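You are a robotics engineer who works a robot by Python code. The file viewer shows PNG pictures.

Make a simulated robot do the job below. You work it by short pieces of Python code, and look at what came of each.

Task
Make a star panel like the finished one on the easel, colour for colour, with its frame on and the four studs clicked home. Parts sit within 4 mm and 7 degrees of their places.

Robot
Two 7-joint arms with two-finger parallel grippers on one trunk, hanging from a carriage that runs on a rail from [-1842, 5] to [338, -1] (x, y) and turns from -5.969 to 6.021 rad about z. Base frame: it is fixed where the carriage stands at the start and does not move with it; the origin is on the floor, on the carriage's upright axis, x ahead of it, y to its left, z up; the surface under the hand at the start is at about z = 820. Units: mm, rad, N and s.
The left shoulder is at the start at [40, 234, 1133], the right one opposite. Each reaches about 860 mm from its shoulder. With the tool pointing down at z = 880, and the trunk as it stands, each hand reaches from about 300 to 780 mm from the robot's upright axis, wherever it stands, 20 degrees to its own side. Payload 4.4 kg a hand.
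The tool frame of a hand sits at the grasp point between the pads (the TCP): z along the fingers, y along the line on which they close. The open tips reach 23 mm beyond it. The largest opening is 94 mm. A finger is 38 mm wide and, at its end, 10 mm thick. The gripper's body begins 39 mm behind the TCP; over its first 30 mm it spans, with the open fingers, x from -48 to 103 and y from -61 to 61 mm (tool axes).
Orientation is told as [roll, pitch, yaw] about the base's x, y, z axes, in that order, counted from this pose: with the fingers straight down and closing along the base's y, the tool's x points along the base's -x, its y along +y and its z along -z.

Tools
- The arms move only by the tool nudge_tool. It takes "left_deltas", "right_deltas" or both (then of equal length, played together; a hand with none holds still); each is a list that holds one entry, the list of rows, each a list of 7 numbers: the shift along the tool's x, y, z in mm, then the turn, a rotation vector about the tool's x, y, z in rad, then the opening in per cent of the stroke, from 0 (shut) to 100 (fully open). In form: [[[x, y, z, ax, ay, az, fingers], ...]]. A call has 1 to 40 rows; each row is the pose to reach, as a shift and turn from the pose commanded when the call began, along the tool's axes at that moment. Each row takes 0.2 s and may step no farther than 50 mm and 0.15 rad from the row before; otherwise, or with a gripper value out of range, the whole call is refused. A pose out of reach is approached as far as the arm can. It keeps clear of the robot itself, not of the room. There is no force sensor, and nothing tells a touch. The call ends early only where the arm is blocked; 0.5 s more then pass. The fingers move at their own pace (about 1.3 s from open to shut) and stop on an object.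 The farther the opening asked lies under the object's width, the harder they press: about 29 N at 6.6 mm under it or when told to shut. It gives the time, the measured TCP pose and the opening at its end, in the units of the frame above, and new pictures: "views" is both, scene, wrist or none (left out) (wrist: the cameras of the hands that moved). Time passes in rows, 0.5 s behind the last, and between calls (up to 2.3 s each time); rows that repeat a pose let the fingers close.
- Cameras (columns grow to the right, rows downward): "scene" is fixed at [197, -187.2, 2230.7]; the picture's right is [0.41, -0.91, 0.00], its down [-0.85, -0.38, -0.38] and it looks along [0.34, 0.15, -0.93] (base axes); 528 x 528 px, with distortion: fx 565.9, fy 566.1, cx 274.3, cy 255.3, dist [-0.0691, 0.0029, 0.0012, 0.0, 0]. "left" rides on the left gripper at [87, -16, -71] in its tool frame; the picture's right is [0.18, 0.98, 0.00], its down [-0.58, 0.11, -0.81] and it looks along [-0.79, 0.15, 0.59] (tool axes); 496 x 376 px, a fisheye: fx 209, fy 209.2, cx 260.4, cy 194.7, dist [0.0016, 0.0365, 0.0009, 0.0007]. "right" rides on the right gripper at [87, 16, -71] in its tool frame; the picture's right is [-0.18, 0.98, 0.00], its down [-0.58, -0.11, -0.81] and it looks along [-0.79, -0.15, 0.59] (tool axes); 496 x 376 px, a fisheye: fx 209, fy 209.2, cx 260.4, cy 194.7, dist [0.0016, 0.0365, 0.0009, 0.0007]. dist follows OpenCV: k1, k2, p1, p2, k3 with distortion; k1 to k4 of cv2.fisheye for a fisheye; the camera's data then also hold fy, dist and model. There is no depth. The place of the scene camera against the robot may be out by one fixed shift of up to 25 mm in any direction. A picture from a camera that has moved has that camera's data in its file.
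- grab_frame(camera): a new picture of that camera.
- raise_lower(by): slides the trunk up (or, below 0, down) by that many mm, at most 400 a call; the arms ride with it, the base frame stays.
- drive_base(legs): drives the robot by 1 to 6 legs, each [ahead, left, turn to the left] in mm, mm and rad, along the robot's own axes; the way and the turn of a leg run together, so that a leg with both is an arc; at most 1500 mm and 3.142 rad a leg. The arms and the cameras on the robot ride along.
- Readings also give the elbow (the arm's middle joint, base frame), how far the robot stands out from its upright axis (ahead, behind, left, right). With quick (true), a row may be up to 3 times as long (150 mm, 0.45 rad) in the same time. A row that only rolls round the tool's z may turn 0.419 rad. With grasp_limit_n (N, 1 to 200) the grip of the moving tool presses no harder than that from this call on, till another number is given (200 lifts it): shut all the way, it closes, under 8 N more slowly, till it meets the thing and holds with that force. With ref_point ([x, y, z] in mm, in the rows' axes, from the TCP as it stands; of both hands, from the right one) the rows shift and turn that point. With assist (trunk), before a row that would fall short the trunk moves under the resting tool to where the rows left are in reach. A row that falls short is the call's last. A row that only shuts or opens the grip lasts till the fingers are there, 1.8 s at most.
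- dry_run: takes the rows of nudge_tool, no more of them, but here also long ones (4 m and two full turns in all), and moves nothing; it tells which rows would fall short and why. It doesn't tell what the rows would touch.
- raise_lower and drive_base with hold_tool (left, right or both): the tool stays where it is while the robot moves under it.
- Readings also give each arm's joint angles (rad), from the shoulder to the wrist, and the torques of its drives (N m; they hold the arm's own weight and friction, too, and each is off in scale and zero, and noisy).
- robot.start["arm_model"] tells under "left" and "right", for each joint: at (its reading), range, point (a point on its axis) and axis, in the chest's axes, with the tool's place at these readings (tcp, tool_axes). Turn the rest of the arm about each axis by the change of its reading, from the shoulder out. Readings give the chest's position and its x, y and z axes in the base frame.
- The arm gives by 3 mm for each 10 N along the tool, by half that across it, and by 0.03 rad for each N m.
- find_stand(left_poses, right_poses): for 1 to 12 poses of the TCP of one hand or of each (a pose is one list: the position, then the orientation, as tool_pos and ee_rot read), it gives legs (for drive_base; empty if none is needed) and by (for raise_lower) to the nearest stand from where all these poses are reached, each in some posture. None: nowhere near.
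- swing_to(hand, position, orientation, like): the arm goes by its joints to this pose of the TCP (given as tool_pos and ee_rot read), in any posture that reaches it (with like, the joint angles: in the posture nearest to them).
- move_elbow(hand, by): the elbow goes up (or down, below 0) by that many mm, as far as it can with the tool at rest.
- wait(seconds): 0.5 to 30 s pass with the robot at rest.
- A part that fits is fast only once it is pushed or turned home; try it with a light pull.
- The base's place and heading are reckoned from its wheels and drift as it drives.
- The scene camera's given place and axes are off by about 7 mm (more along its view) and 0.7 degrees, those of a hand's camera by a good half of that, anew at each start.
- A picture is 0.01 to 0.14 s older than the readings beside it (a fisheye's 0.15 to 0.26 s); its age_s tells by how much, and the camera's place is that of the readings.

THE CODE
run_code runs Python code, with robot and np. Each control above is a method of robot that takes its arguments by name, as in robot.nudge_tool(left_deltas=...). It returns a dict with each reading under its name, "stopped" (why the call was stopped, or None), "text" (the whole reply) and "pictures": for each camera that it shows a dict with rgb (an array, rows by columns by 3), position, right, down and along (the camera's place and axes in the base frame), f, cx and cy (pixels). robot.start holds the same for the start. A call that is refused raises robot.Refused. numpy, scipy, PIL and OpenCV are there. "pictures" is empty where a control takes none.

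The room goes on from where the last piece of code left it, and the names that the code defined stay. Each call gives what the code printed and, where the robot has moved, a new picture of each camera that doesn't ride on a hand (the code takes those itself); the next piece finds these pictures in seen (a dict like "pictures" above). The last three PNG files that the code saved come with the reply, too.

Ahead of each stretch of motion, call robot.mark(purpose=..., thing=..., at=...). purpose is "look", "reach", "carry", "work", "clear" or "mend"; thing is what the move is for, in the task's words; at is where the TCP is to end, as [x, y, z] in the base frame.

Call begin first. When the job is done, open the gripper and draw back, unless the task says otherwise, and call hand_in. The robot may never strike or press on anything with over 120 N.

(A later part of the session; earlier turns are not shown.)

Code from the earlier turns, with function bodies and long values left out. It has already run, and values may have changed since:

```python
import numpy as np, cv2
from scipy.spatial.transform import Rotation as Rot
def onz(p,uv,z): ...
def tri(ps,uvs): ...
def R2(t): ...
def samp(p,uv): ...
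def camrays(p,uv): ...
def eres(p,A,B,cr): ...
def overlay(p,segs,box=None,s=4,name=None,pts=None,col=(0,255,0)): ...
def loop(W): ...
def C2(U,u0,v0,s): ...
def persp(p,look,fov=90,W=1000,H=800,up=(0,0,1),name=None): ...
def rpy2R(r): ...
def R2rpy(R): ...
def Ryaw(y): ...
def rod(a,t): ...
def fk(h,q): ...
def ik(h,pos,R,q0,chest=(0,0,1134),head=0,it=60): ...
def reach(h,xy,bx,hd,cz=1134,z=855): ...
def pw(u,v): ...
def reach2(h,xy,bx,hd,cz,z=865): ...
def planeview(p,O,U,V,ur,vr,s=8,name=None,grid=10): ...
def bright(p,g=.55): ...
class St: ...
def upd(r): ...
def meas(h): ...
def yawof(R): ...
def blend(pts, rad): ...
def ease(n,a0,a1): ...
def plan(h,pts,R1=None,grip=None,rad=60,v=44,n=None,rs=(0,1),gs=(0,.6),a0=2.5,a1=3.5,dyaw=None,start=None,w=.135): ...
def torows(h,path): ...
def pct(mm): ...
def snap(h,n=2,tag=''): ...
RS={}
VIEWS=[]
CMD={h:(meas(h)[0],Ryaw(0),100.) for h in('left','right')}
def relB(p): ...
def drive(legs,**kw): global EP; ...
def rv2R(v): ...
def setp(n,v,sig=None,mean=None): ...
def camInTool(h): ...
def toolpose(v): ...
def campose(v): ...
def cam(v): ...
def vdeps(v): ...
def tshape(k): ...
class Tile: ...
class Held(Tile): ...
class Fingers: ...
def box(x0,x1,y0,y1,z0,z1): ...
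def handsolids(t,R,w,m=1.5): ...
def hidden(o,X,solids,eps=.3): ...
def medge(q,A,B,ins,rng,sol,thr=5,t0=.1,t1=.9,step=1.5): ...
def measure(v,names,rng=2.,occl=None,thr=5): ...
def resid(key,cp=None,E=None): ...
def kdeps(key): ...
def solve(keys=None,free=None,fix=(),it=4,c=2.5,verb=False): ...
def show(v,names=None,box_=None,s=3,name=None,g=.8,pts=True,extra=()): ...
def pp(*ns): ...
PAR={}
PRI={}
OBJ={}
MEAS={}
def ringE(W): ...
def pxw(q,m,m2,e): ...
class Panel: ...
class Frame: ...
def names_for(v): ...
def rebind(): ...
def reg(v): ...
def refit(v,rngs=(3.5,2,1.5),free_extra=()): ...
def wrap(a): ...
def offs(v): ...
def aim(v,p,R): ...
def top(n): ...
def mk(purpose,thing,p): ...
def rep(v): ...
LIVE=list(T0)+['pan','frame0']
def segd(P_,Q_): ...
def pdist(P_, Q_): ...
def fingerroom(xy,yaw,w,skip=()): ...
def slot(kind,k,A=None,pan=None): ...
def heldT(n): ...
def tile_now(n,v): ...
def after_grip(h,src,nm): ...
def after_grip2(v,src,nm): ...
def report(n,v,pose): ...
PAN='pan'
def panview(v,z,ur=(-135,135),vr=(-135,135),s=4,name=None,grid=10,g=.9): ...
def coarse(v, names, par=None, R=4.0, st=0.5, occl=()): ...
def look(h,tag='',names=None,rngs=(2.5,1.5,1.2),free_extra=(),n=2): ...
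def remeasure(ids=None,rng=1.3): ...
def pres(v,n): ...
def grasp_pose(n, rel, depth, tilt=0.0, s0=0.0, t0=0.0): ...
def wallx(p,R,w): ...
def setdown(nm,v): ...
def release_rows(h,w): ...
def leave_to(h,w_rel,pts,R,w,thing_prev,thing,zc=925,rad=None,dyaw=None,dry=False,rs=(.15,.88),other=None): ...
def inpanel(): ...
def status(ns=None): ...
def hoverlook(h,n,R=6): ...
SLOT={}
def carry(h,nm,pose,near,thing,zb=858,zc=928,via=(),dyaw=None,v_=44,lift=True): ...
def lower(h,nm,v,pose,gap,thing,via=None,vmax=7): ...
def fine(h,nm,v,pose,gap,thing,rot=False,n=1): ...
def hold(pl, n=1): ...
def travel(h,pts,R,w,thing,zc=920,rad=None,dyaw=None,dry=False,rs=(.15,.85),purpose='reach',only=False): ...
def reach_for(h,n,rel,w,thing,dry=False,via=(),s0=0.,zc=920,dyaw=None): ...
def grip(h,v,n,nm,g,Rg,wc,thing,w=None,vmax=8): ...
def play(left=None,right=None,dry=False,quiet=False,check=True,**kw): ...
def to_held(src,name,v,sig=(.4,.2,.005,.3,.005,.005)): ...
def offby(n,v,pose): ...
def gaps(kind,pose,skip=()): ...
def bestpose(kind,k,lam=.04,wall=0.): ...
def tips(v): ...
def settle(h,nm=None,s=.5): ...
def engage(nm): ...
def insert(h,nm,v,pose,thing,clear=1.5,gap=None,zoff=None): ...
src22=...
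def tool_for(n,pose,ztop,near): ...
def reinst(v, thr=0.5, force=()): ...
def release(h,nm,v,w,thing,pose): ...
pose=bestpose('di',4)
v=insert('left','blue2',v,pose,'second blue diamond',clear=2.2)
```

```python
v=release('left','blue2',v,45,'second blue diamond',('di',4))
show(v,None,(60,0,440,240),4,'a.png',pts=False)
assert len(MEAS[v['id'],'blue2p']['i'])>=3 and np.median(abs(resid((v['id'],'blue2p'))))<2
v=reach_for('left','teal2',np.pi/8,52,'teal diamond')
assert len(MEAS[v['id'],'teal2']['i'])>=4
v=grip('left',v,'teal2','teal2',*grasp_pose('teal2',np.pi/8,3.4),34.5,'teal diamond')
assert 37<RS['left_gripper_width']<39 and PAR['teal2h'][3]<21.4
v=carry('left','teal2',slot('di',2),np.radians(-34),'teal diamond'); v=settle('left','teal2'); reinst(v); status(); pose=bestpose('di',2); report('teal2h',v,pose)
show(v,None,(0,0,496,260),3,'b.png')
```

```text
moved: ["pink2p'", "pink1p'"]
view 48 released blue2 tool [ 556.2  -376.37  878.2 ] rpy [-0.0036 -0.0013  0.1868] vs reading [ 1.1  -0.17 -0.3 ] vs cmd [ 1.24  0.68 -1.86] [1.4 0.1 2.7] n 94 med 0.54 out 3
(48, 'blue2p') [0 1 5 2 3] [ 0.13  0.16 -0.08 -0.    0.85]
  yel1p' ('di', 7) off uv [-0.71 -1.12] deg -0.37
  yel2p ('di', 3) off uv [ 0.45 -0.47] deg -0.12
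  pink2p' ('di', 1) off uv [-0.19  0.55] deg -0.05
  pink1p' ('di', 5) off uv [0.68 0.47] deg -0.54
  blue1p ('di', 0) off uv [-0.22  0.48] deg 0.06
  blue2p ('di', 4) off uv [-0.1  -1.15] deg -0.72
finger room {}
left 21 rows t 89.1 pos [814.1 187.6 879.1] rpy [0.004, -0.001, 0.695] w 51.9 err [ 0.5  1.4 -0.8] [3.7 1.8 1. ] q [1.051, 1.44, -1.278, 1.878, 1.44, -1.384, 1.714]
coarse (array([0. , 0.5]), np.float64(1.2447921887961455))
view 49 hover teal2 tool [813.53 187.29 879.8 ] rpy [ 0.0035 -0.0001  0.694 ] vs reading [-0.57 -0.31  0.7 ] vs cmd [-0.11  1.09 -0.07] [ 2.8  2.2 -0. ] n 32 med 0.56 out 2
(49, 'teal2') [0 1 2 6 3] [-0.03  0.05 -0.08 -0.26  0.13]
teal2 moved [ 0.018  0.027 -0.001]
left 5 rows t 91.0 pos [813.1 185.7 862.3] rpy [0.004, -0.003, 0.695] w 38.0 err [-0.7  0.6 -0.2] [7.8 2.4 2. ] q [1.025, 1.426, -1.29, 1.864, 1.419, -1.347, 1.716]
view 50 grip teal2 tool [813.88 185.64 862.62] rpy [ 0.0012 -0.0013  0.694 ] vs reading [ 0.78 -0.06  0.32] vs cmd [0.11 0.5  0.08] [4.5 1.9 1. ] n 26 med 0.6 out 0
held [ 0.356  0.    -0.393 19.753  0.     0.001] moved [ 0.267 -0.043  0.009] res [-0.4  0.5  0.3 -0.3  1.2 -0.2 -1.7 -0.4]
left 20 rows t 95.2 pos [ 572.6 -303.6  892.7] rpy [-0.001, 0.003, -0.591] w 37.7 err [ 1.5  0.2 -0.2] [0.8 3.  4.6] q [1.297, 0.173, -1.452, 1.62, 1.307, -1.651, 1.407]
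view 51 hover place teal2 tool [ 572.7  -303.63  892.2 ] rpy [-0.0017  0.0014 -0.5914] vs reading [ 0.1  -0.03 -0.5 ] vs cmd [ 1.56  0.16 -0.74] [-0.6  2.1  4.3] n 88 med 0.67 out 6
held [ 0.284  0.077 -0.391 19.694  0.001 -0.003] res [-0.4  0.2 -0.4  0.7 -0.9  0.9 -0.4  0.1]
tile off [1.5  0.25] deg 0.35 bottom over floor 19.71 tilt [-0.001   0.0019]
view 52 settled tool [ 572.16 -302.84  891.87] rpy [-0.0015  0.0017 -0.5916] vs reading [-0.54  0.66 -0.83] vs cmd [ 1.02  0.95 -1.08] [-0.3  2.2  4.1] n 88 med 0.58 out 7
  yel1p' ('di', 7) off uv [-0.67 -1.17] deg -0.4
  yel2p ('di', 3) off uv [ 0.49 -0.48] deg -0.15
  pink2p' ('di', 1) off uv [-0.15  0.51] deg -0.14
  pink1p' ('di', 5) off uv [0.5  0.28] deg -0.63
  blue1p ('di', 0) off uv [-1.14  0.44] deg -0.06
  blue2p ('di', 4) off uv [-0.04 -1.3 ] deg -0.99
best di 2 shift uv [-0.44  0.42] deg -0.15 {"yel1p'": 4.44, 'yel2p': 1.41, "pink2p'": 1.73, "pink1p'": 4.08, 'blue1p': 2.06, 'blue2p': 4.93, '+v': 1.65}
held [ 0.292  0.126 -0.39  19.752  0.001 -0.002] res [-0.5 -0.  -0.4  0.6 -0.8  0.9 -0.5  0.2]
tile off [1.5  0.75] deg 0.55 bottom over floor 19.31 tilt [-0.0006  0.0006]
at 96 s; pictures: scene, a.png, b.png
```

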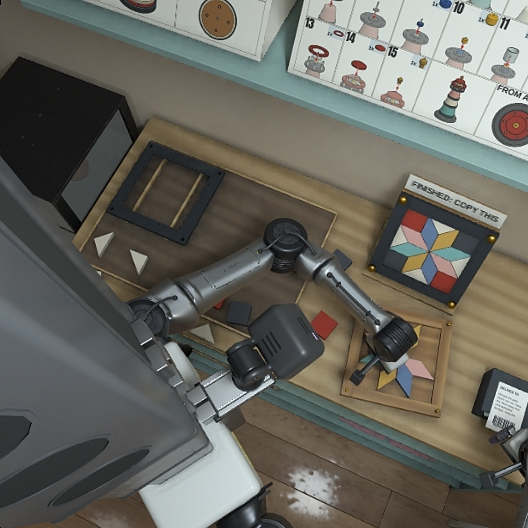

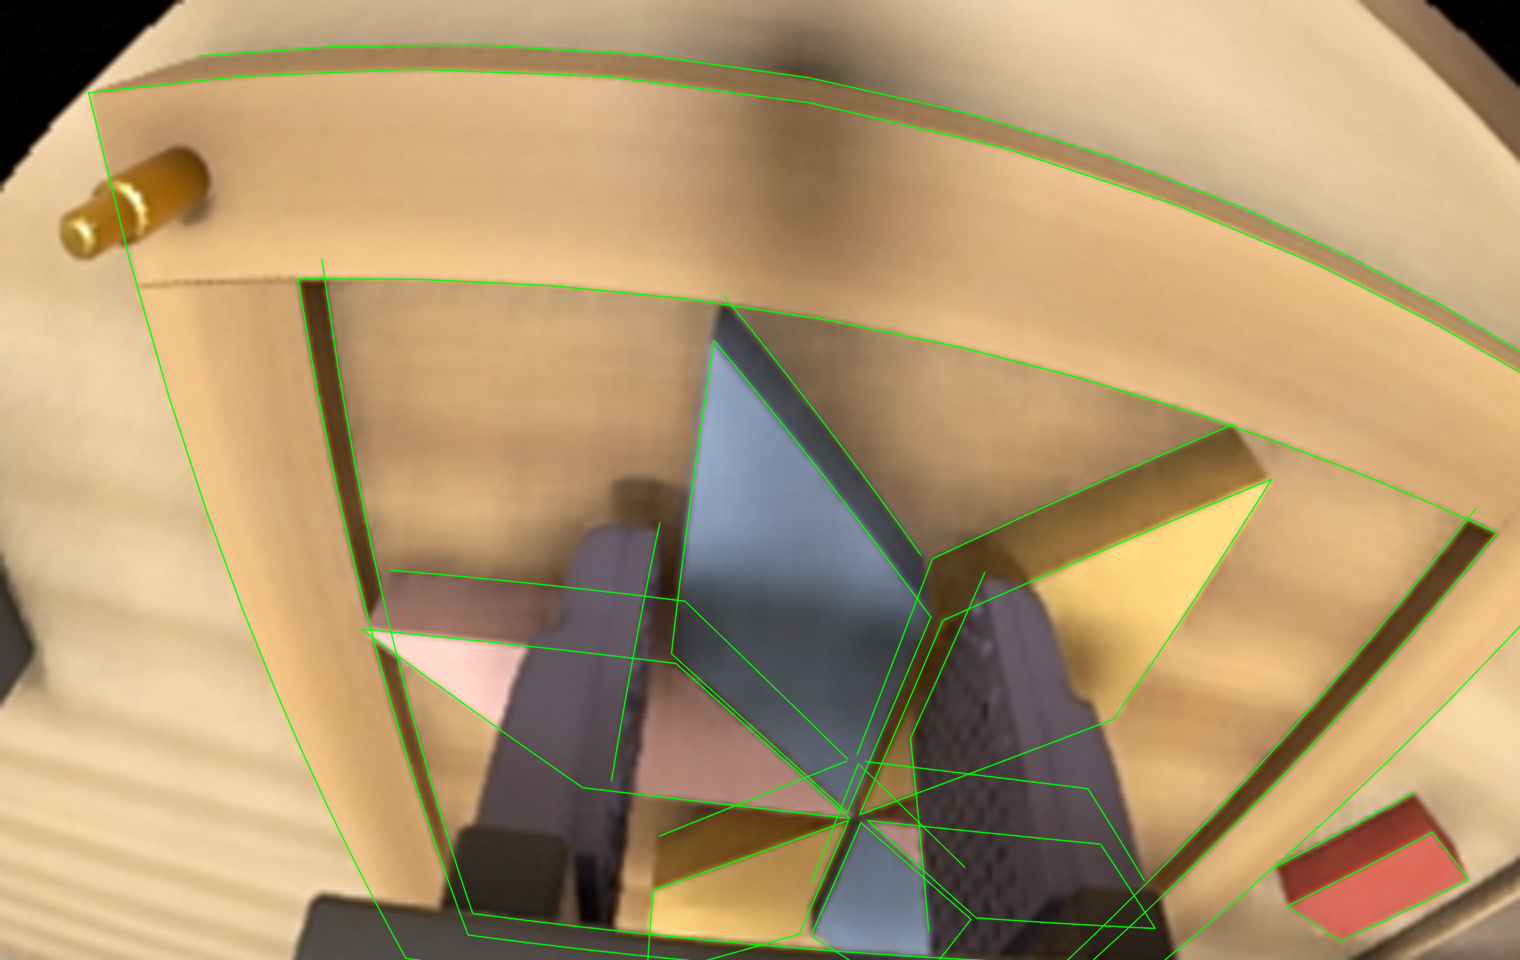

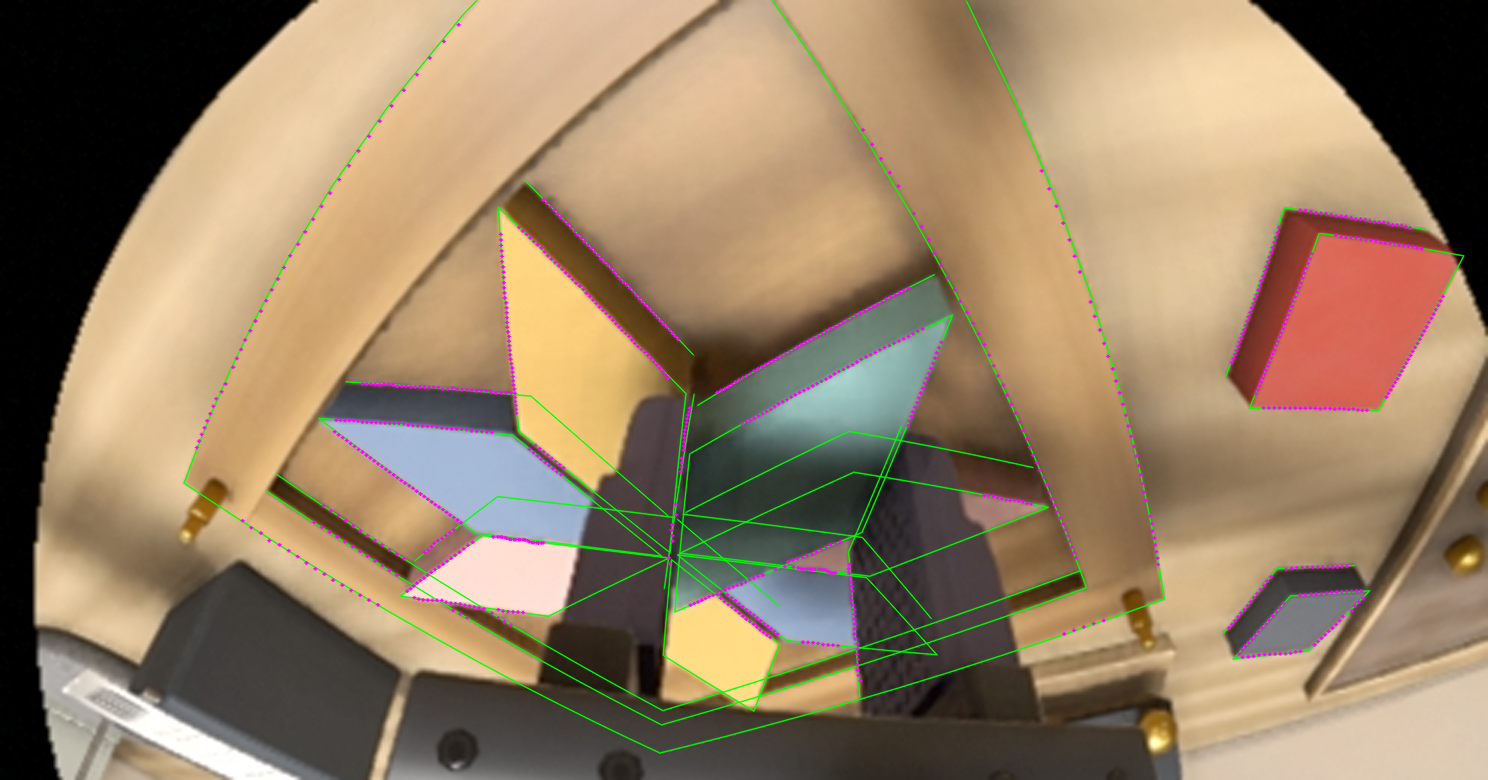

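```python
v=insert('left','teal2',v,pose,'teal diamond',clear=2.0); reinst(v); status()
show(v,None,(60,0,440,240),4,'a.png',pts=False)
```

```text
left 8 rows t 97.4 pos [ 571.  -302.5  878.3] rpy [-0.001, 0.001, -0.601] w 37.7 err [ 1.4  2.1 -0.8] [-0.6  3.6  4.2] q [1.285, 0.171, -1.482, 1.611, 1.295, -1.618, 1.398]
view 53 low teal2 tool [ 570.5  -303.08  878.03] rpy [-0.0018  0.0008 -0.6004] vs reading [-0.5  -0.58 -0.27] vs cmd [ 0.9   1.47 -1.1 ] [-1.4  3.9  4.8] n 86 med 0.57 out 4
held [ 0.348  0.19  -0.389 19.842  0.002 -0.002] res [-0.2 -0.1  0.2  0.9 -1.   0.2 -1.  -0.5]
tile off [-0.06  0.52] deg 0.06 bottom over floor 5.39 tilt [-0.0013  0.001 ]
tips over tops 1.91 gaps {"yel1p'": 4.87, 'yel2p': 1.79, "pink2p'": 1.64, "pink1p'": 4.61, 'blue1p': 2.07, '+v': 1.15}
  yel1p' ('di', 7) off uv [-0.66 -1.18] deg -0.38
  yel2p ('di', 3) off uv [ 0.5  -0.48] deg -0.16
  pink2p' ('di', 1) off uv [-0.16  0.52] deg -0.12
  pink1p' ('di', 5) off uv [0.47 0.23] deg -0.65
  blue1p ('di', 0) off uv [-1.36  0.41] deg -0.13
  blue2p ('di', 4) off uv [-0.06 -1.33] deg -1.02
at 97 s; pictures: scene, a.png
```

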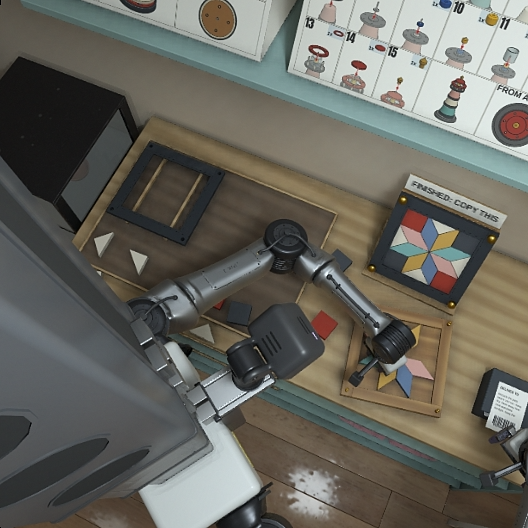

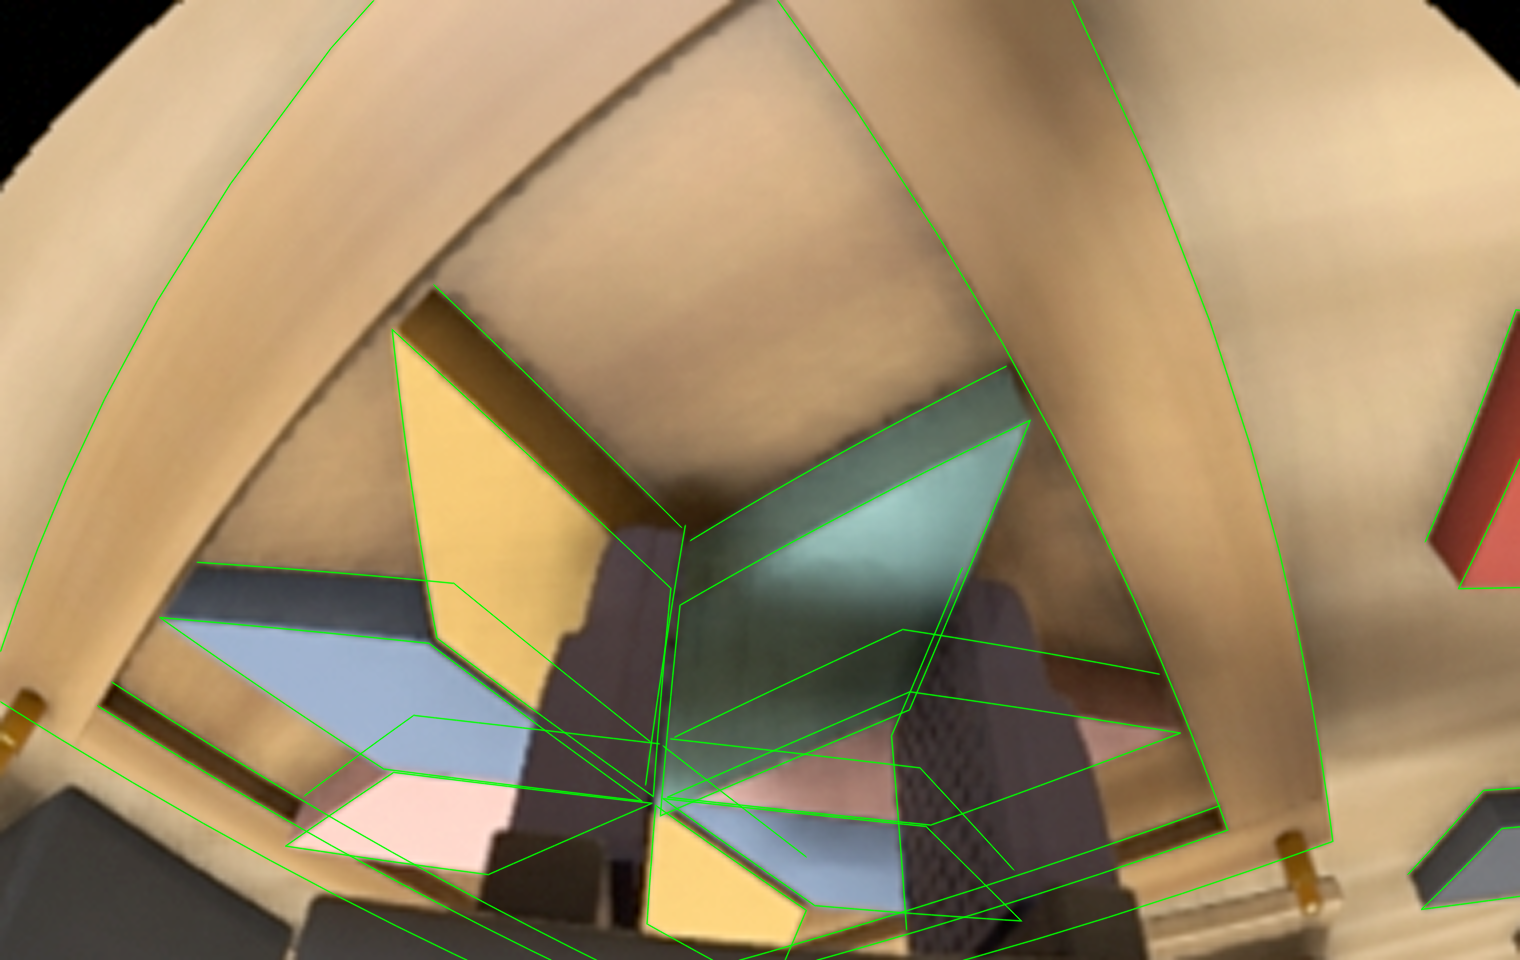

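```python
v=release('left','teal2',v,45,'teal diamond',('di',2))
assert len(MEAS[v['id'],'teal2p']['i'])>=3 and np.median(abs(resid((v['id'],'teal2p'))))<2
v=reach_for('left','teal1',np.pi/8-np.pi,52,'second teal diamond')
assert len(MEAS[v['id'],'teal1']['i'])>=4
v=grip('left',v,'teal1','teal1',*grasp_pose('teal1',np.pi/8-np.pi,3.4),34.5,'second teal diamond')
assert 37<RS['left_gripper_width']<39 and PAR['teal1h'][3]<21.4
v=carry('left','teal1',slot('di',6),np.radians(-34),'second teal diamond'); v=settle('left','teal1'); reinst(v); status(); pose=bestpose('di',6); report('teal1h',v,pose)
show(v,None,(60,0,440,240),4,'b.png',pts=False)
```

```text
view 54 released teal2 tool [ 570.63 -302.77  877.55] rpy [-0.0018  0.0025 -0.6088] vs reading [-0.37 -0.37 -0.75] vs cmd [ 1.03  1.78 -1.58] [-0.3  5.3 -3.6] n 84 med 0.5 out 3
(54, 'teal2p') [0 1 2 6 3] [-0.11 -0.1  -0.   -0.15 -0.18]
  yel1p' ('di', 7) off uv [-0.66 -1.18] deg -0.38
  yel2p ('di', 3) off uv [ 0.5  -0.48] deg -0.16
  pink2p' ('di', 1) off uv [-0.16  0.52] deg -0.12
  pink1p' ('di', 5) off uv [0.47 0.23] deg -0.65
  blue1p ('di', 0) off uv [-1.36  0.41] deg -0.13
  blue2p ('di', 4) off uv [-0.06 -1.33] deg -1.02
  teal2p ('di', 2) off uv [-1.34  1.16] deg 0.02
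finger room {}
left 16 rows t 101.5 pos [717.5  68.1 881. ] rpy [-0.001, 0.006, -1.182] w 51.9 err [ 0.4 -0.4  1.1] [ 5.2  3.2 -0.7] q [1.185, 1.248, -1.422, 2.164, 1.349, -1.464, 0.318]
coarse (array([0., 0.]), np.float64(1.0762207686450902))
view 55 hover teal1 tool [717.58  69.34 879.75] rpy [-0.0007  0.0056 -1.1812] vs reading [ 0.08  1.24 -1.25] vs cmd [ 0.47  0.81 -0.12] [5.  2.8 0.1] n 46 med 0.56 out 5
(55, 'teal1') [0 4 1 2 3] [ 0.21 -0.06 -0.16  0.03  0.02]
teal1 moved [-0.004  0.024  0.   ]
left 5 rows t 103.2 pos [715.7  67.6 862.4] rpy [0.0, -0.002, -1.179] w 38.3 err [-0.9 -0.2 -0.2] [3.1 2.  2.2] q [1.152, 1.243, -1.436, 2.155, 1.312, -1.424, 0.319]
view 56 grip teal1 tool [716.02  67.58 861.7 ] rpy [-0.0015 -0.0027 -1.1794] vs reading [ 0.32 -0.02 -0.7 ] vs cmd [-0.61 -0.17 -0.89] [1.9 3.1 1.8] n 34 med 0.65 out 4
held [ 0.173  0.     2.749 18.831  0.     0.003] moved [-0.661 -1.045  0.001] res [ 0.3  3.  -1.7 -1.7  1.8  0.3  0.6  0.1  0.8 -0.3]
left 18 rows t 106.9 pos [ 627.3 -389.8  890.7] rpy [-0.003, 0.008, -0.594] w 37.7 err [-0.9  0.5 -1.3] [2.  8.3 1.7] q [1.335, -0.037, -1.431, 1.098, 1.302, -1.593, 1.101]
view 57 hover place teal1 tool [ 628.44 -388.54  891.26] rpy [-0.003   0.0076 -0.5947] vs reading [1.14 1.26 0.56] vs cmd [ 0.23  1.77 -0.76] [1.8 8.  1. ] n 82 med 0.61 out 6
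held [ 0.715 -0.065  2.749 19.524  0.003 -0.002] res [ 0.8 -0.4 -0.9 -0.3 -0.4  0.   0.4 -0.6]
tile off [0.49 1.45] deg 0.06 bottom over floor 18.93 tilt [ 0.0042 -0.0032]
view 58 settled tool [ 628.12 -388.4   890.86] rpy [-0.0029  0.0073 -0.5948] vs reading [ 0.72  1.2  -0.04] vs cmd [-0.09  1.91 -1.16] [1.7 7.7 0.9] n 82 med 0.52 out 4
  yel1p' ('di', 7) off uv [-0.78 -1.22] deg -0.49
  yel2p ('di', 3) off uv [ 0.5 -0.5] deg -0.19
  pink2p' ('di', 1) off uv [0.13 0.78] deg -0.06
  pink1p' ('di', 5) off uv [0.55 0.59] deg -0.48
  blue1p ('di', 0) off uv [-1.94  0.43] deg -0.31
  blue2p ('di', 4) off uv [ 0.01 -1.27] deg -1.0
  teal2p ('di', 2) off uv [-1.32  1.17] deg -0.01
best di 6 shift uv [ 0.02 -0.95] deg -0.48 {"yel1p'": 0.67, 'yel2p': 3.55, "pink1p'": 0.92, 'blue1p': 3.91, 'blue2p': 2.52, '-v': 1.0}
held [ 0.789 -0.043  2.748 19.623  0.004 -0.003] res [ 0.8 -0.5 -0.6 -0.2 -0.5  0.1  0.4 -0.7]
tile off [0.05 2.49] deg 0.5 bottom over floor 18.43 tilt [ 0.0027 -0.0031]
at 107 s; pictures: scene, b.png
```

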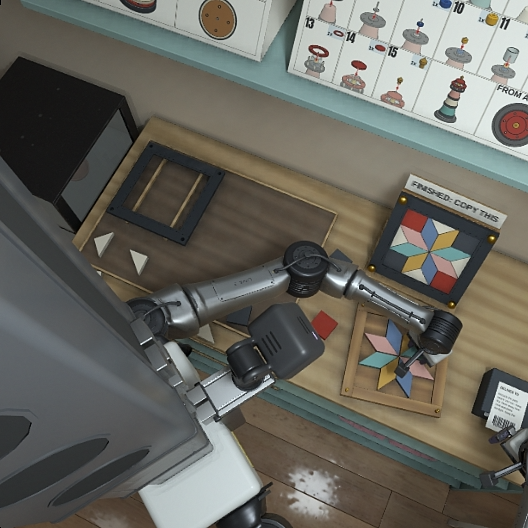

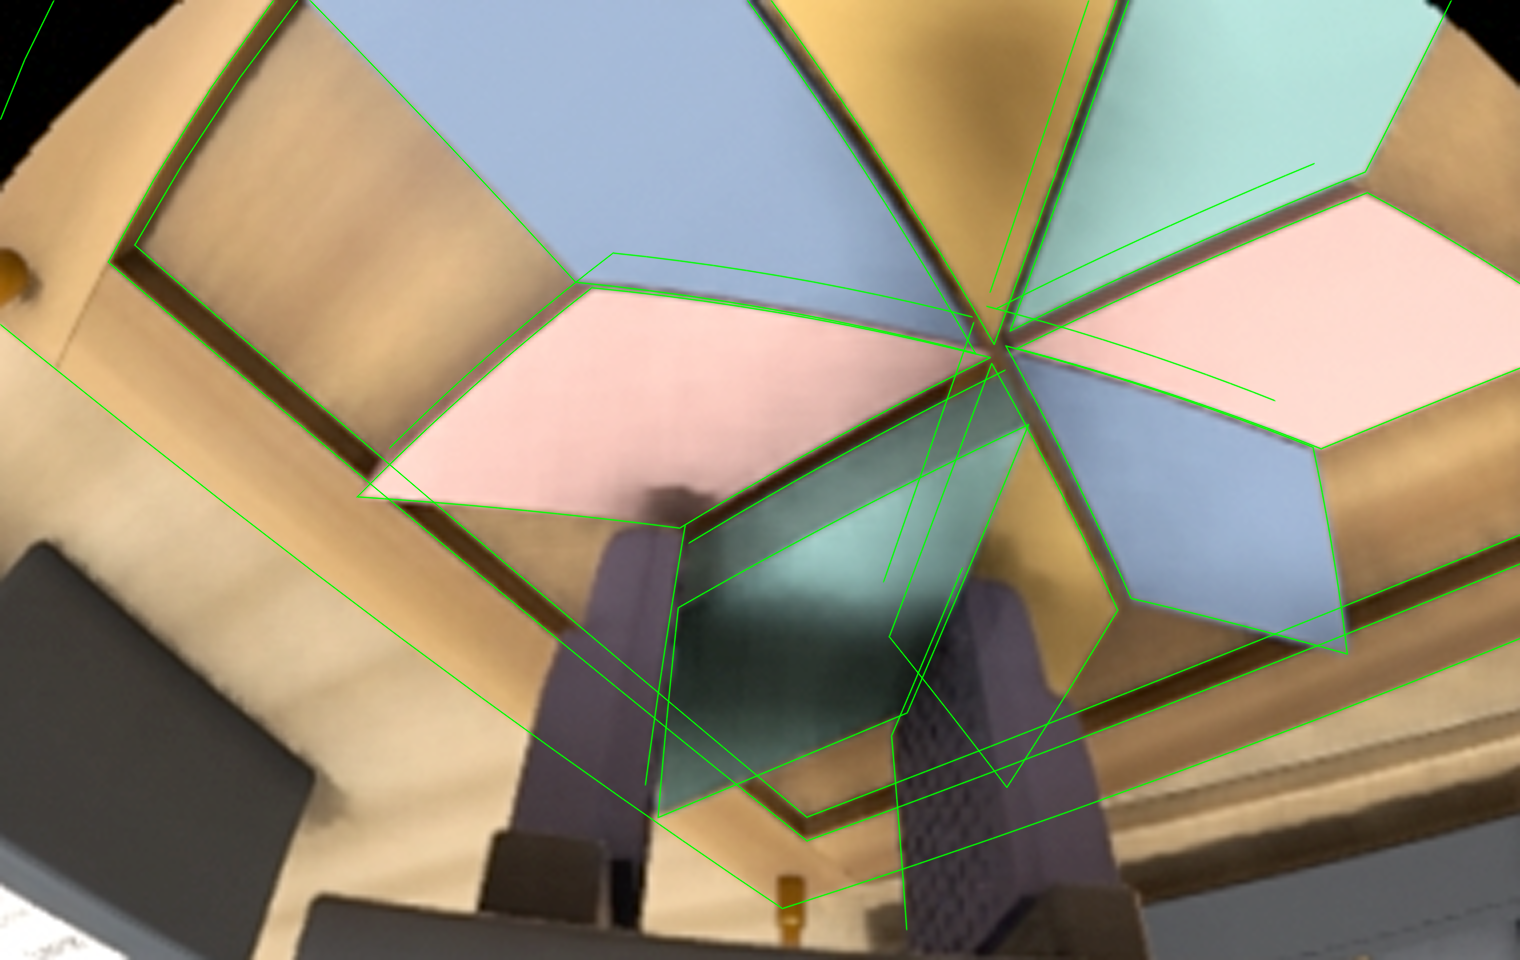

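```python
src23=r'''
def slide_in(h,nm,v,pose,out,thing,clear=2.0,mid=10.):
    n=nm+'h'; gap=engage(nm)+clear
    p,R=tool_for(n,pose,PAR['zs'][2]+gap+PAR['size'][3],yawof(CMD[h][1])); p,R=aim(v,p,R); p0,R0,g=CMD[h]
    o=np.r_[out,0]; zm=p[2]+max(mid-gap,0); rv=Rot.from_matrix(R0.T@R).as_rotvec(); a=np.r_[p[:2],p0[2]-.7]+o; b=np.r_[p[:2],zm]
    pl=[(p0+(a-p0)*.9,R0@rv2R(rv*.9),g)]+[(x,R,g) for x in(a-[0,0,1.5],(a+b+o)/2-[0,0,1],b+o*.9,b+o*.4,b,b+(p-b)*.5,p)]
    mk('carry',thing,p); play(**{h:hold(pl,2)})
    v=look(h,'low '+nm,LIVE+[n],free_extra=[n]+inpanel()); reinst(v); rep(v); report(n,v,pose)
    c,th,_=tile_now(n,v); print('tips over tops',tips(v).round(2),'gaps',gaps(OBJ[n].kind,np.r_[c[:2],th])); return v
def radial(pose): d=pose[:2]-PAR[PAN][:2]; return d/np.linalg.norm(d)
'''
open('lib23.py','w').write(src23); exec(src23)
pose[:2]-=.5*radial(pose)
v=slide_in('left','teal1',v,pose,4*radial(pose),'second teal diamond'); status()
show(v,None,(60,0,440,240),4,'b.png',pts=False)
```

```text
left 11 rows t 109.7 pos [ 629.1 -392.   876.5] rpy [0.005, 0.003, -0.602] w 37.7 err [ 1.4  0.3 -2.7] [7.5 7.3 2.4] q [1.342, -0.049, -1.471, 1.066, 1.318, -1.562, 1.084]
moved: ["yel1p''", "blue2p'"]
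view 59 low teal1 tool [ 629.45 -391.28  877.16] rpy [ 0.0047  0.0028 -0.6032] vs reading [0.35 0.72 0.66] vs cmd [ 1.71  1.06 -2.06] [7.1 7.3 1.3] n 82 med 0.4 out 2
held [ 0.812 -0.069  2.748 19.602  0.003 -0.003] res [-0.1 -0.9 -0.2  0.2  0.2 -1.7]
tile off [ 1.8  -0.78] deg 0.02 bottom over floor 4.75 tilt [-0.0042 -0.0065]
tips over tops 0.92 gaps {"yel1p''": 0.72, "pink1p'": 2.35, 'blue1p': 4.56, "blue2p'": 3.42, '-v': 0.37}
  yel1p'' ('di', 7) off uv [-0.65 -0.46] deg -0.46
  yel2p ('di', 3) off uv [ 0.5 -0.5] deg -0.2
  pink2p' ('di', 1) off uv [0.14 0.78] deg -0.06
  pink1p' ('di', 5) off uv [0.56 0.66] deg -0.41
  blue1p ('di', 0) off uv [-1.95  0.44] deg -0.29
  blue2p' ('di', 4) off uv [ 1.05 -0.83] deg -0.32
  teal2p ('di', 2) off uv [-1.31  1.17] deg -0.03
at 110 s; pictures: scene, b.png
```

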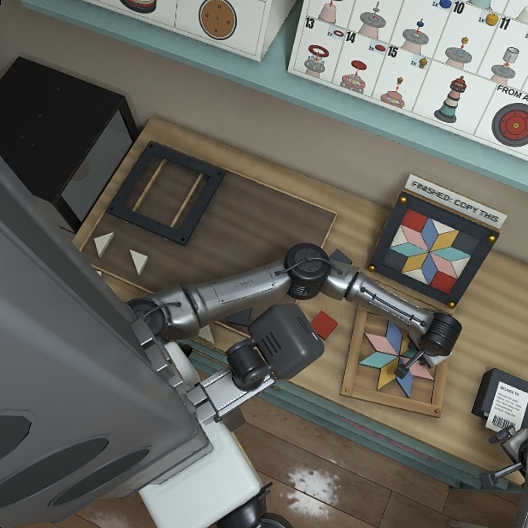

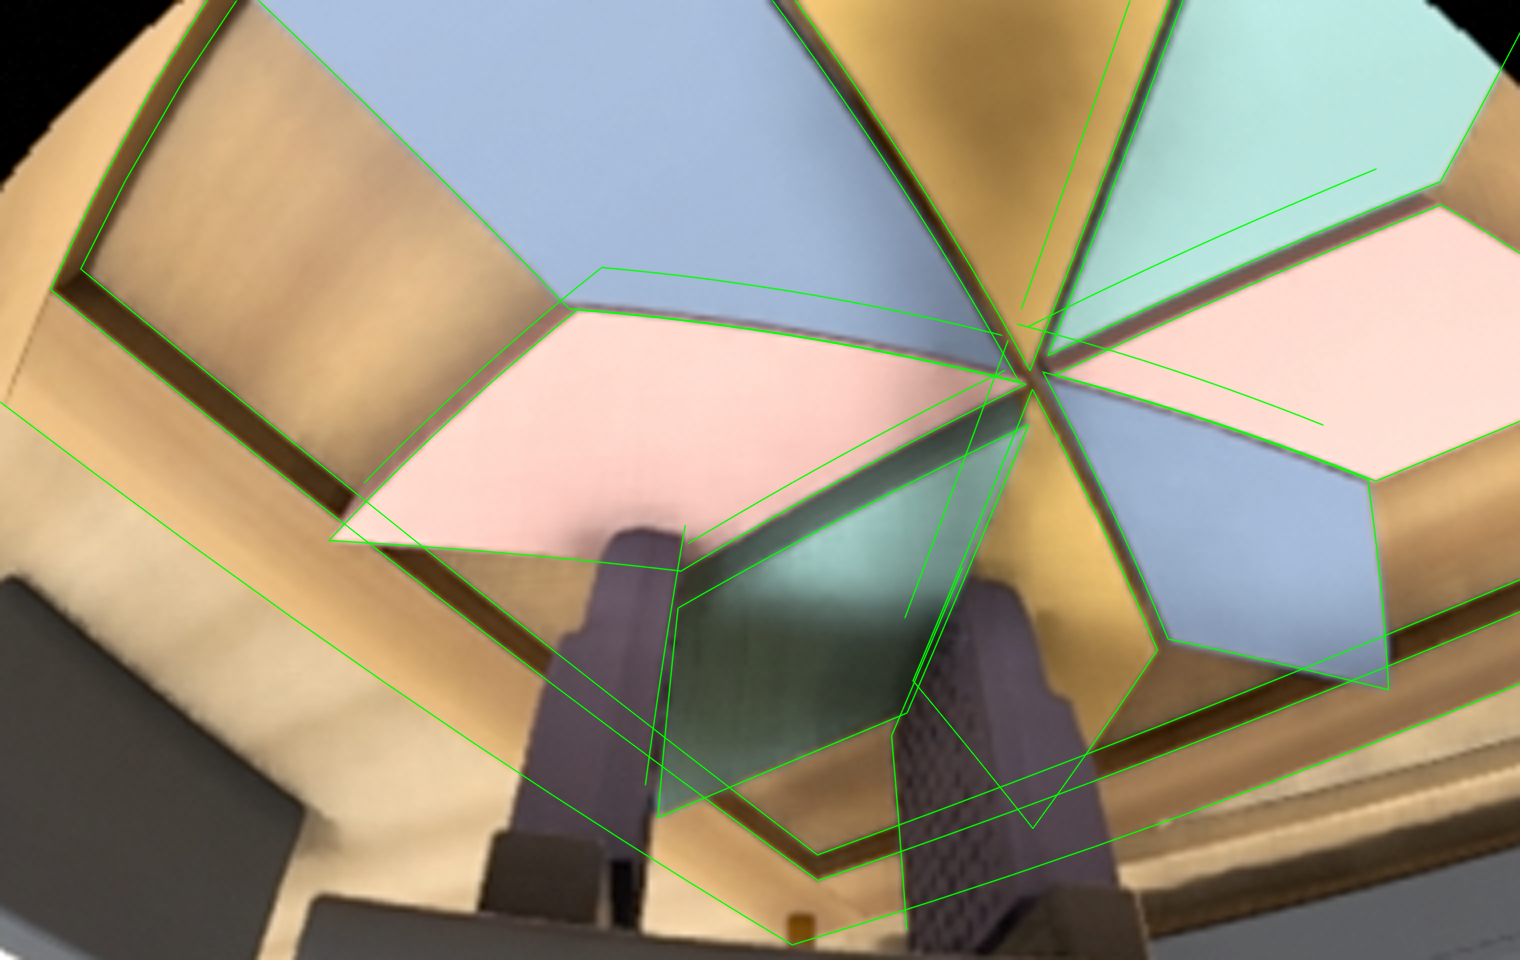

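```python
pose=slot('di',6); pose[:2]+=R2(PAR[PAN][2])@[0,.1]
v=fine('left','teal1',v,pose,5.6,'second teal diamond'); reinst(v); status()
c,th,_=tile_now('teal1h',v); print('tips over tops',tips(v).round(2),'gaps',gaps('di',np.r_[c[:2],th]))
```

```text
left 3 rows t 110.4 pos [ 627.7 -391.6  878.2] rpy [0.005, 0.003, -0.602] w 37.7 err [ 1.7 -0.6 -1.9] [7.5 7.3 2.4] q [1.34, -0.044, -1.47, 1.082, 1.316, -1.566, 1.093]
view 60 fine teal1 tool [ 627.42 -389.66  877.86] rpy [ 0.0045  0.002  -0.604 ] vs reading [-0.28  1.94 -0.34] vs cmd [ 1.43  1.3  -2.2 ] [6.5 6.7 0.5] n 80 med 0.56 out 2
held [ 0.824 -0.08   2.749 19.591  0.002 -0.002] res [-1.6  0.2 -0.3  0.3  0.3 -2. ]
tile off [-0.27  0.21] deg -0.5 bottom over floor 5.46 tilt [-0.004  -0.0055]
  yel1p'' ('di', 7) off uv [-0.61 -0.47] deg -0.48
  yel2p ('di', 3) off uv [ 0.5 -0.5] deg -0.21
  pink2p' ('di', 1) off uv [0.14 0.78] deg -0.06
  pink1p' ('di', 5) off uv [0.55 0.69] deg -0.37
  blue1p ('di', 0) off uv [-1.97  0.45] deg -0.27
  blue2p' ('di', 4) off uv [ 1.12 -0.82] deg -0.25
  teal2p ('di', 2) off uv [-1.3   1.17] deg -0.04
tips over tops 1.64 gaps {"yel1p''": 0.57, 'yel2p': 2.54, "pink2p'": 3.75, "pink1p'": 0.65, 'blue1p': 2.6, "blue2p'": 1.43, '-v': 2.3}
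at 110 s; pictures: scene
```

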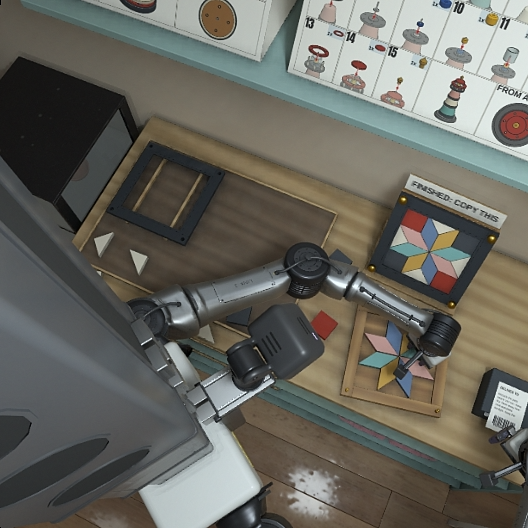

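```python
v=release('left','teal1',v,45,'second teal diamond',('di',6))
solve(it=2,verb=True); status(); pp('size','pdim','zs','fing','m_left')
panview(v,top('teal1p'),s=4.5,name='a.png')
c0,cs=cam(VIEWS[0]),cam(VIEWS[5])
print('cabinet',[tri([c0,cs],[C2(a,0,0,3),C2(b,0,0,2)]) for a,b in(((1433,487),(39,114)),((1225,668),(248,193)))])
zc=tri([c0,cs],[C2((1433,487),0,0,3),C2((39,114),0,0,2)])[0][2]; print(onz(c0,C2([(1211,382),(1433,487),(1225,668)],0,0,3),zc))
ch=np.array(RS['chest position']); hd=-.577
for n,rel in(('tr2',np.pi/2),('tr3',-np.pi/2),('tr4',np.pi/2)):
    g,Rg=grasp_pose(n,rel,3); q,e=ik('left',g,Rg,[0.85,1.679,-1.258,2.442,1.309,-1.265,1.],ch,hd,150)
    print(n,g.round(0),q.round(2),e,'elbow',(rod([0,0,1],hd)@fk('left',q)[2][3]+ch).round(0))
for k in range(4): bestpose('tr',k); bestpose('sq',k)
```

```text
view 61 released teal1 tool [ 627.65 -389.75  877.99] rpy [ 0.0044  0.0021 -0.6035] vs reading [-0.05  1.85 -0.31] vs cmd [ 1.66  1.21 -2.07] [6.6 6.9 0.9] n 86 med 0.51 out 4
(61, 'teal1p') [0 1 2 3] [-0.23 -0.04 -0.2  -0.04]
  yel1p'' ('di', 7) off uv [-0.61 -0.47] deg -0.48
  yel2p ('di', 3) off uv [ 0.5 -0.5] deg -0.21
  pink2p' ('di', 1) off uv [0.14 0.78] deg -0.06
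  pink1p' ('di', 5) off uv [0.55 0.69] deg -0.37
  blue1p ('di', 0) off uv [-1.97  0.45] deg -0.27
  blue2p' ('di', 4) off uv [ 1.12 -0.82] deg -0.25
  teal2p ('di', 2) off uv [-1.3   1.17] deg -0.04
  teal1p ('di', 6) off uv [ 0.16 -0.26] deg -0.49
n 4016 median|r| 0.53 >3: 0.026
  yel1p'' ('di', 7) off uv [-0.24 -0.65] deg -0.92
  yel2p ('di', 3) off uv [ 0.5  -0.51] deg -0.22
  pink2p' ('di', 1) off uv [0.18 0.79] deg -0.06
  pink1p' ('di', 5) off uv [0.55 0.68] deg -0.37
  blue1p ('di', 0) off uv [-1.9   0.46] deg -0.26
  blue2p' ('di', 4) off uv [ 1.1  -0.83] deg -0.25
  teal2p ('di', 2) off uv [-1.23  1.19] deg -0.12
  teal1p ('di', 6) off uv [ 0.17 -0.3 ] deg -0.52
size [54.6731 53.9997 54.5202 15.1435] +- [0.0372 0.0334 0.2239 0.0242]
pdim [122.4173  95.9966   7.3154] +- [0.0669 0.0524 0.0253]
zs [819.7899 828.0146 837.8571] +- [0.2121 0.214  0.2114]
fing [19.4762 23.3388  0.7131] +- [0.1812 0.1954 0.0383]
m_left [ 0.7167 -1.2175  2.3625  0.0013  0.0025 -0.0007] +- [0.1329 0.0527 0.1857 0.0002 0.0003 0.0003]
cabinet [(array([ 669.98389086,  733.17188275, 1113.80491132]), [160.05557835645828, 160.05557835645843]), (array([ 771.70136631,  573.25097052, 1085.67816149]), [105.85527517187568, 105.85527517187558])]
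[[ 494.50097197  413.67852622 1113.80491132]
 [ 496.42649353  535.52547012 1113.80491132]
 [ 616.65496614  537.3965821  1113.80491132]]
tr2 [565. 367. 863.] [ 0.77  2.21 -1.67  2.44  1.24 -0.73  1.75] 1.5987745476008084e-05 elbow [ 415.  517. 1274.]
tr3 [564. 494. 863.] [ 0.67  2.3  -1.79  2.13  1.71 -0.51  0.25] 1.4274926247371866e-05 elbow [ 399.  504. 1307.]
tr4 [475. 458. 855.] [ 0.76  2.42 -2.02  2.36  1.26 -0.46  1.67] 5.546556992469062e-05 elbow [ 345.  503. 1313.]
best tr 0 shift uv [-0.52  0.43] deg -0.0 {"yel1p''": 1.59, 'blue1p': 1.92, '+u': 1.36}
best sq 0 shift uv [-0.04  0.07] deg -0.02 {"pink2p'": 1.1, 'blue1p': 0.96, '+u': 1.1, '+v': 0.98}
best tr 1 shift uv [-0.22  0.09] deg -0.0 {"pink2p'": 0.92, 'teal2p': 0.98, '+v': 0.74}
best sq 1 shift uv [-0.45 -0.29] deg -0.0 {'yel2p': 1.42, 'teal2p': 0.58, '-u': 0.61, '+v': 1.35}
best tr 2 shift uv [ 0.32 -0.63] deg -0.0 {'yel2p': 1.32, "blue2p'": 1.64, '-u': 1.15}
best sq 2 shift uv [ 0.24 -0.26] deg -0.0 {"pink1p'": 1.39, "blue2p'": 0.77, '-u': 1.3, '-v': 0.8}
best tr 3 shift uv [-0.31 -0.01] deg -0.1 {"pink1p'": 1.0, 'teal1p': 0.93, '-v': 0.76}
best sq 3 shift uv [-0.03 -0.52] deg -0.0 {"yel1p''": 0.5, 'teal1p': 1.1, '+u': 1.09, '-v': 0.54}
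at 111 s; pictures: scene, a.png
```

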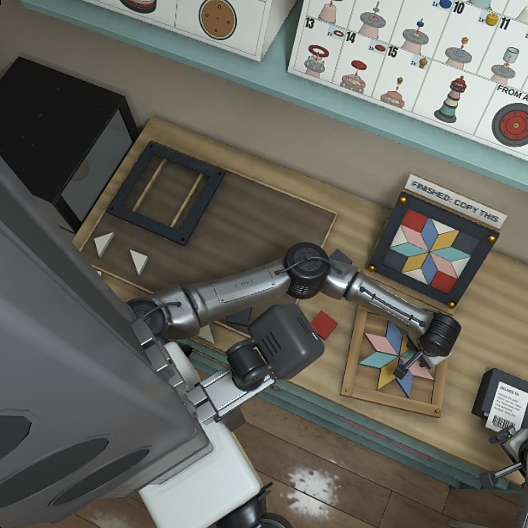

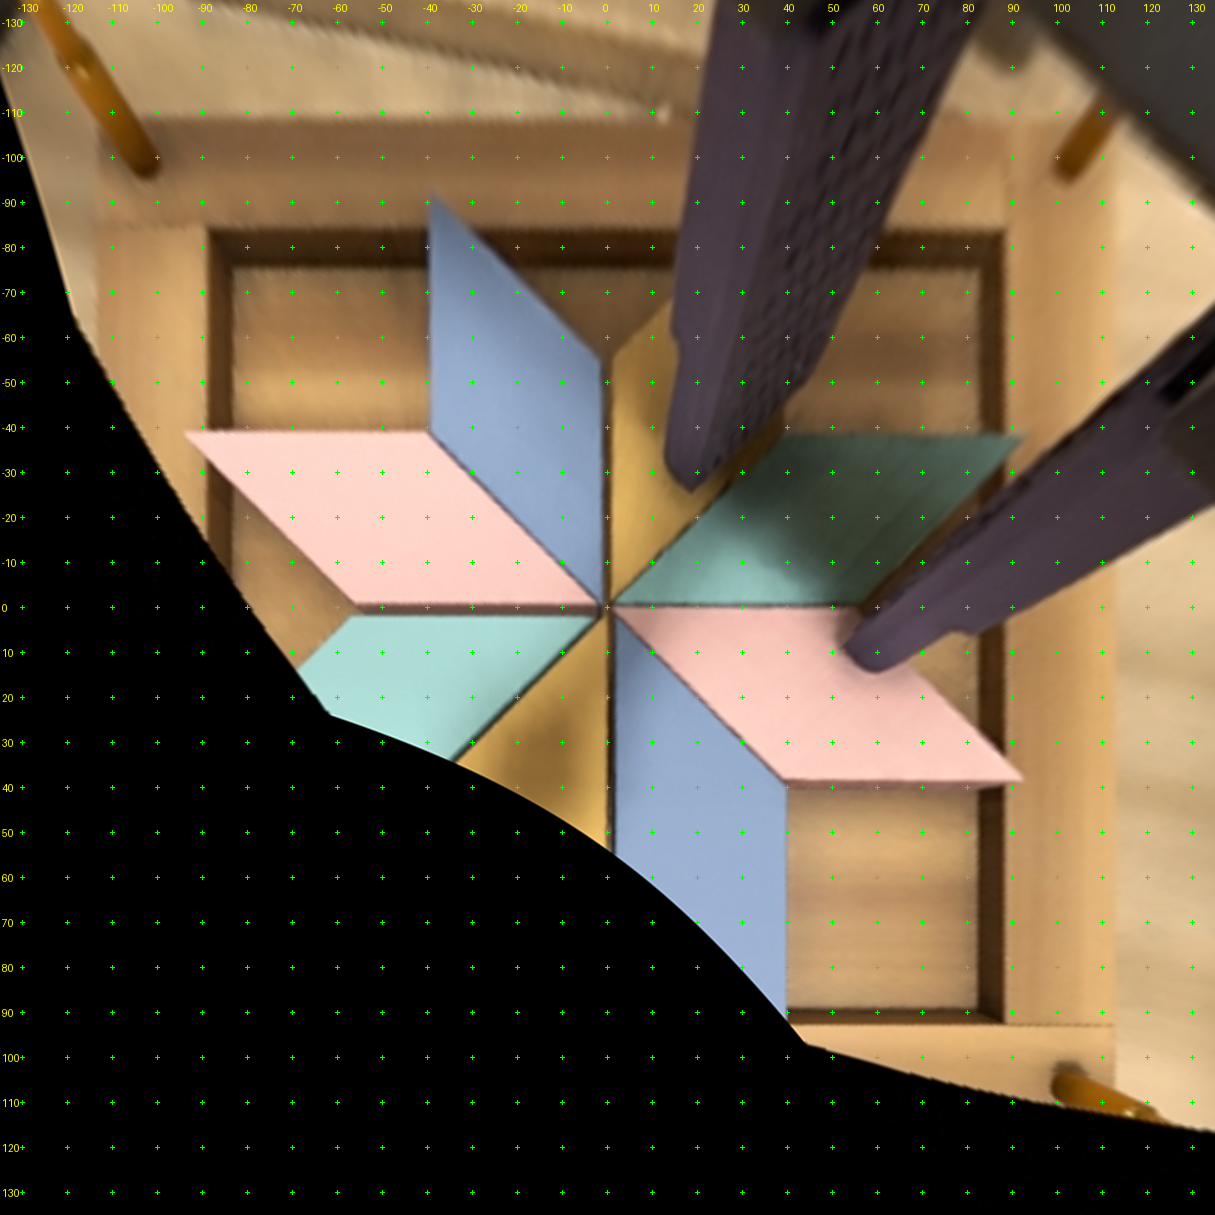

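```python
X,e=tri([c0,cs],[C2((1225,668),0,0,3),C2((39,114),0,0,2)]); print(X,e); print(onz(c0,C2([(1211,382),(1433,487)],0,0,3),X[2]))
def viaL(a,b): return []
g,Rg=grasp_pose('tr2',np.pi/2,-14); print(fingerroom(g,yawof(Rg),52,['tr2']))
r=travel('left',[(660,50,925),np.r_[g[:2],920],g],Rg,52,'',dry=True)
```

```text
[ 983.92772213 1037.87983689  878.8808359 ] [4.392042453244451, 4.392042453244865]
[[ 597.81430067  653.27073162  878.8808359 ]
 [ 603.85815827 1035.72585058  878.8808359 ]]
{}
24 rows: left hand would fall short: row 15, 16, 17, 18, 19, 20, 21, 22, 23, 24 (row 15: joint 4 at its end (1 is at the shoulder); short by 34.0 mm and 0.07 rad; another posture of the arm reaches the last pose; with assist the robot looks for a place from which the rows are in reach)
at 111 s; pictures: scene
```

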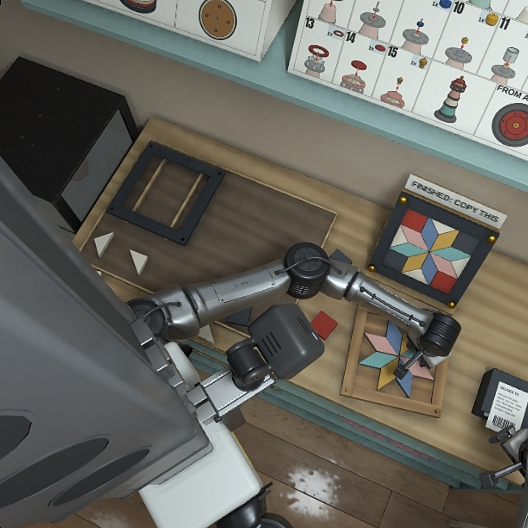

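```python
v=reach_for('left','tr2',np.pi/2,52,'cream triangle',via=[(700,40,925),(680,290,925)])
show(v,v['names'],(0,0,496,260),3,'a.png'); print(RS['left_elbow'])
```

```text
finger room {}
left 25 rows t 116.4 pos [564.1 366.9 881.9] rpy [0.008, -0.002, 0.824] w 52.0 err [-0.7  0.2  1.7] [6.9 4.5 0.2] q [1.107, 2.286, -1.768, 2.463, 1.314, -1.0, 1.625]
coarse (array([0.5, 0.5]), np.float64(1.4186358963838606))
view 62 hover tr2 tool [563.88 367.68 882.66] rpy [ 0.0087 -0.0029  0.8227] vs reading [-0.22  0.78  0.76] vs cmd [-0.89  1.02  2.51] [ 8.   4.4 -1.1] n 38 med 0.64 out 6
(62, 'tr2') [0 1 2 5] [-0.15 -0.54 -0.05 -0.4 ]
tr2 moved [0.14  0.374 0.003]
[355.3, 536.1, 1227.3]
at 116 s; pictures: scene, a.png
```

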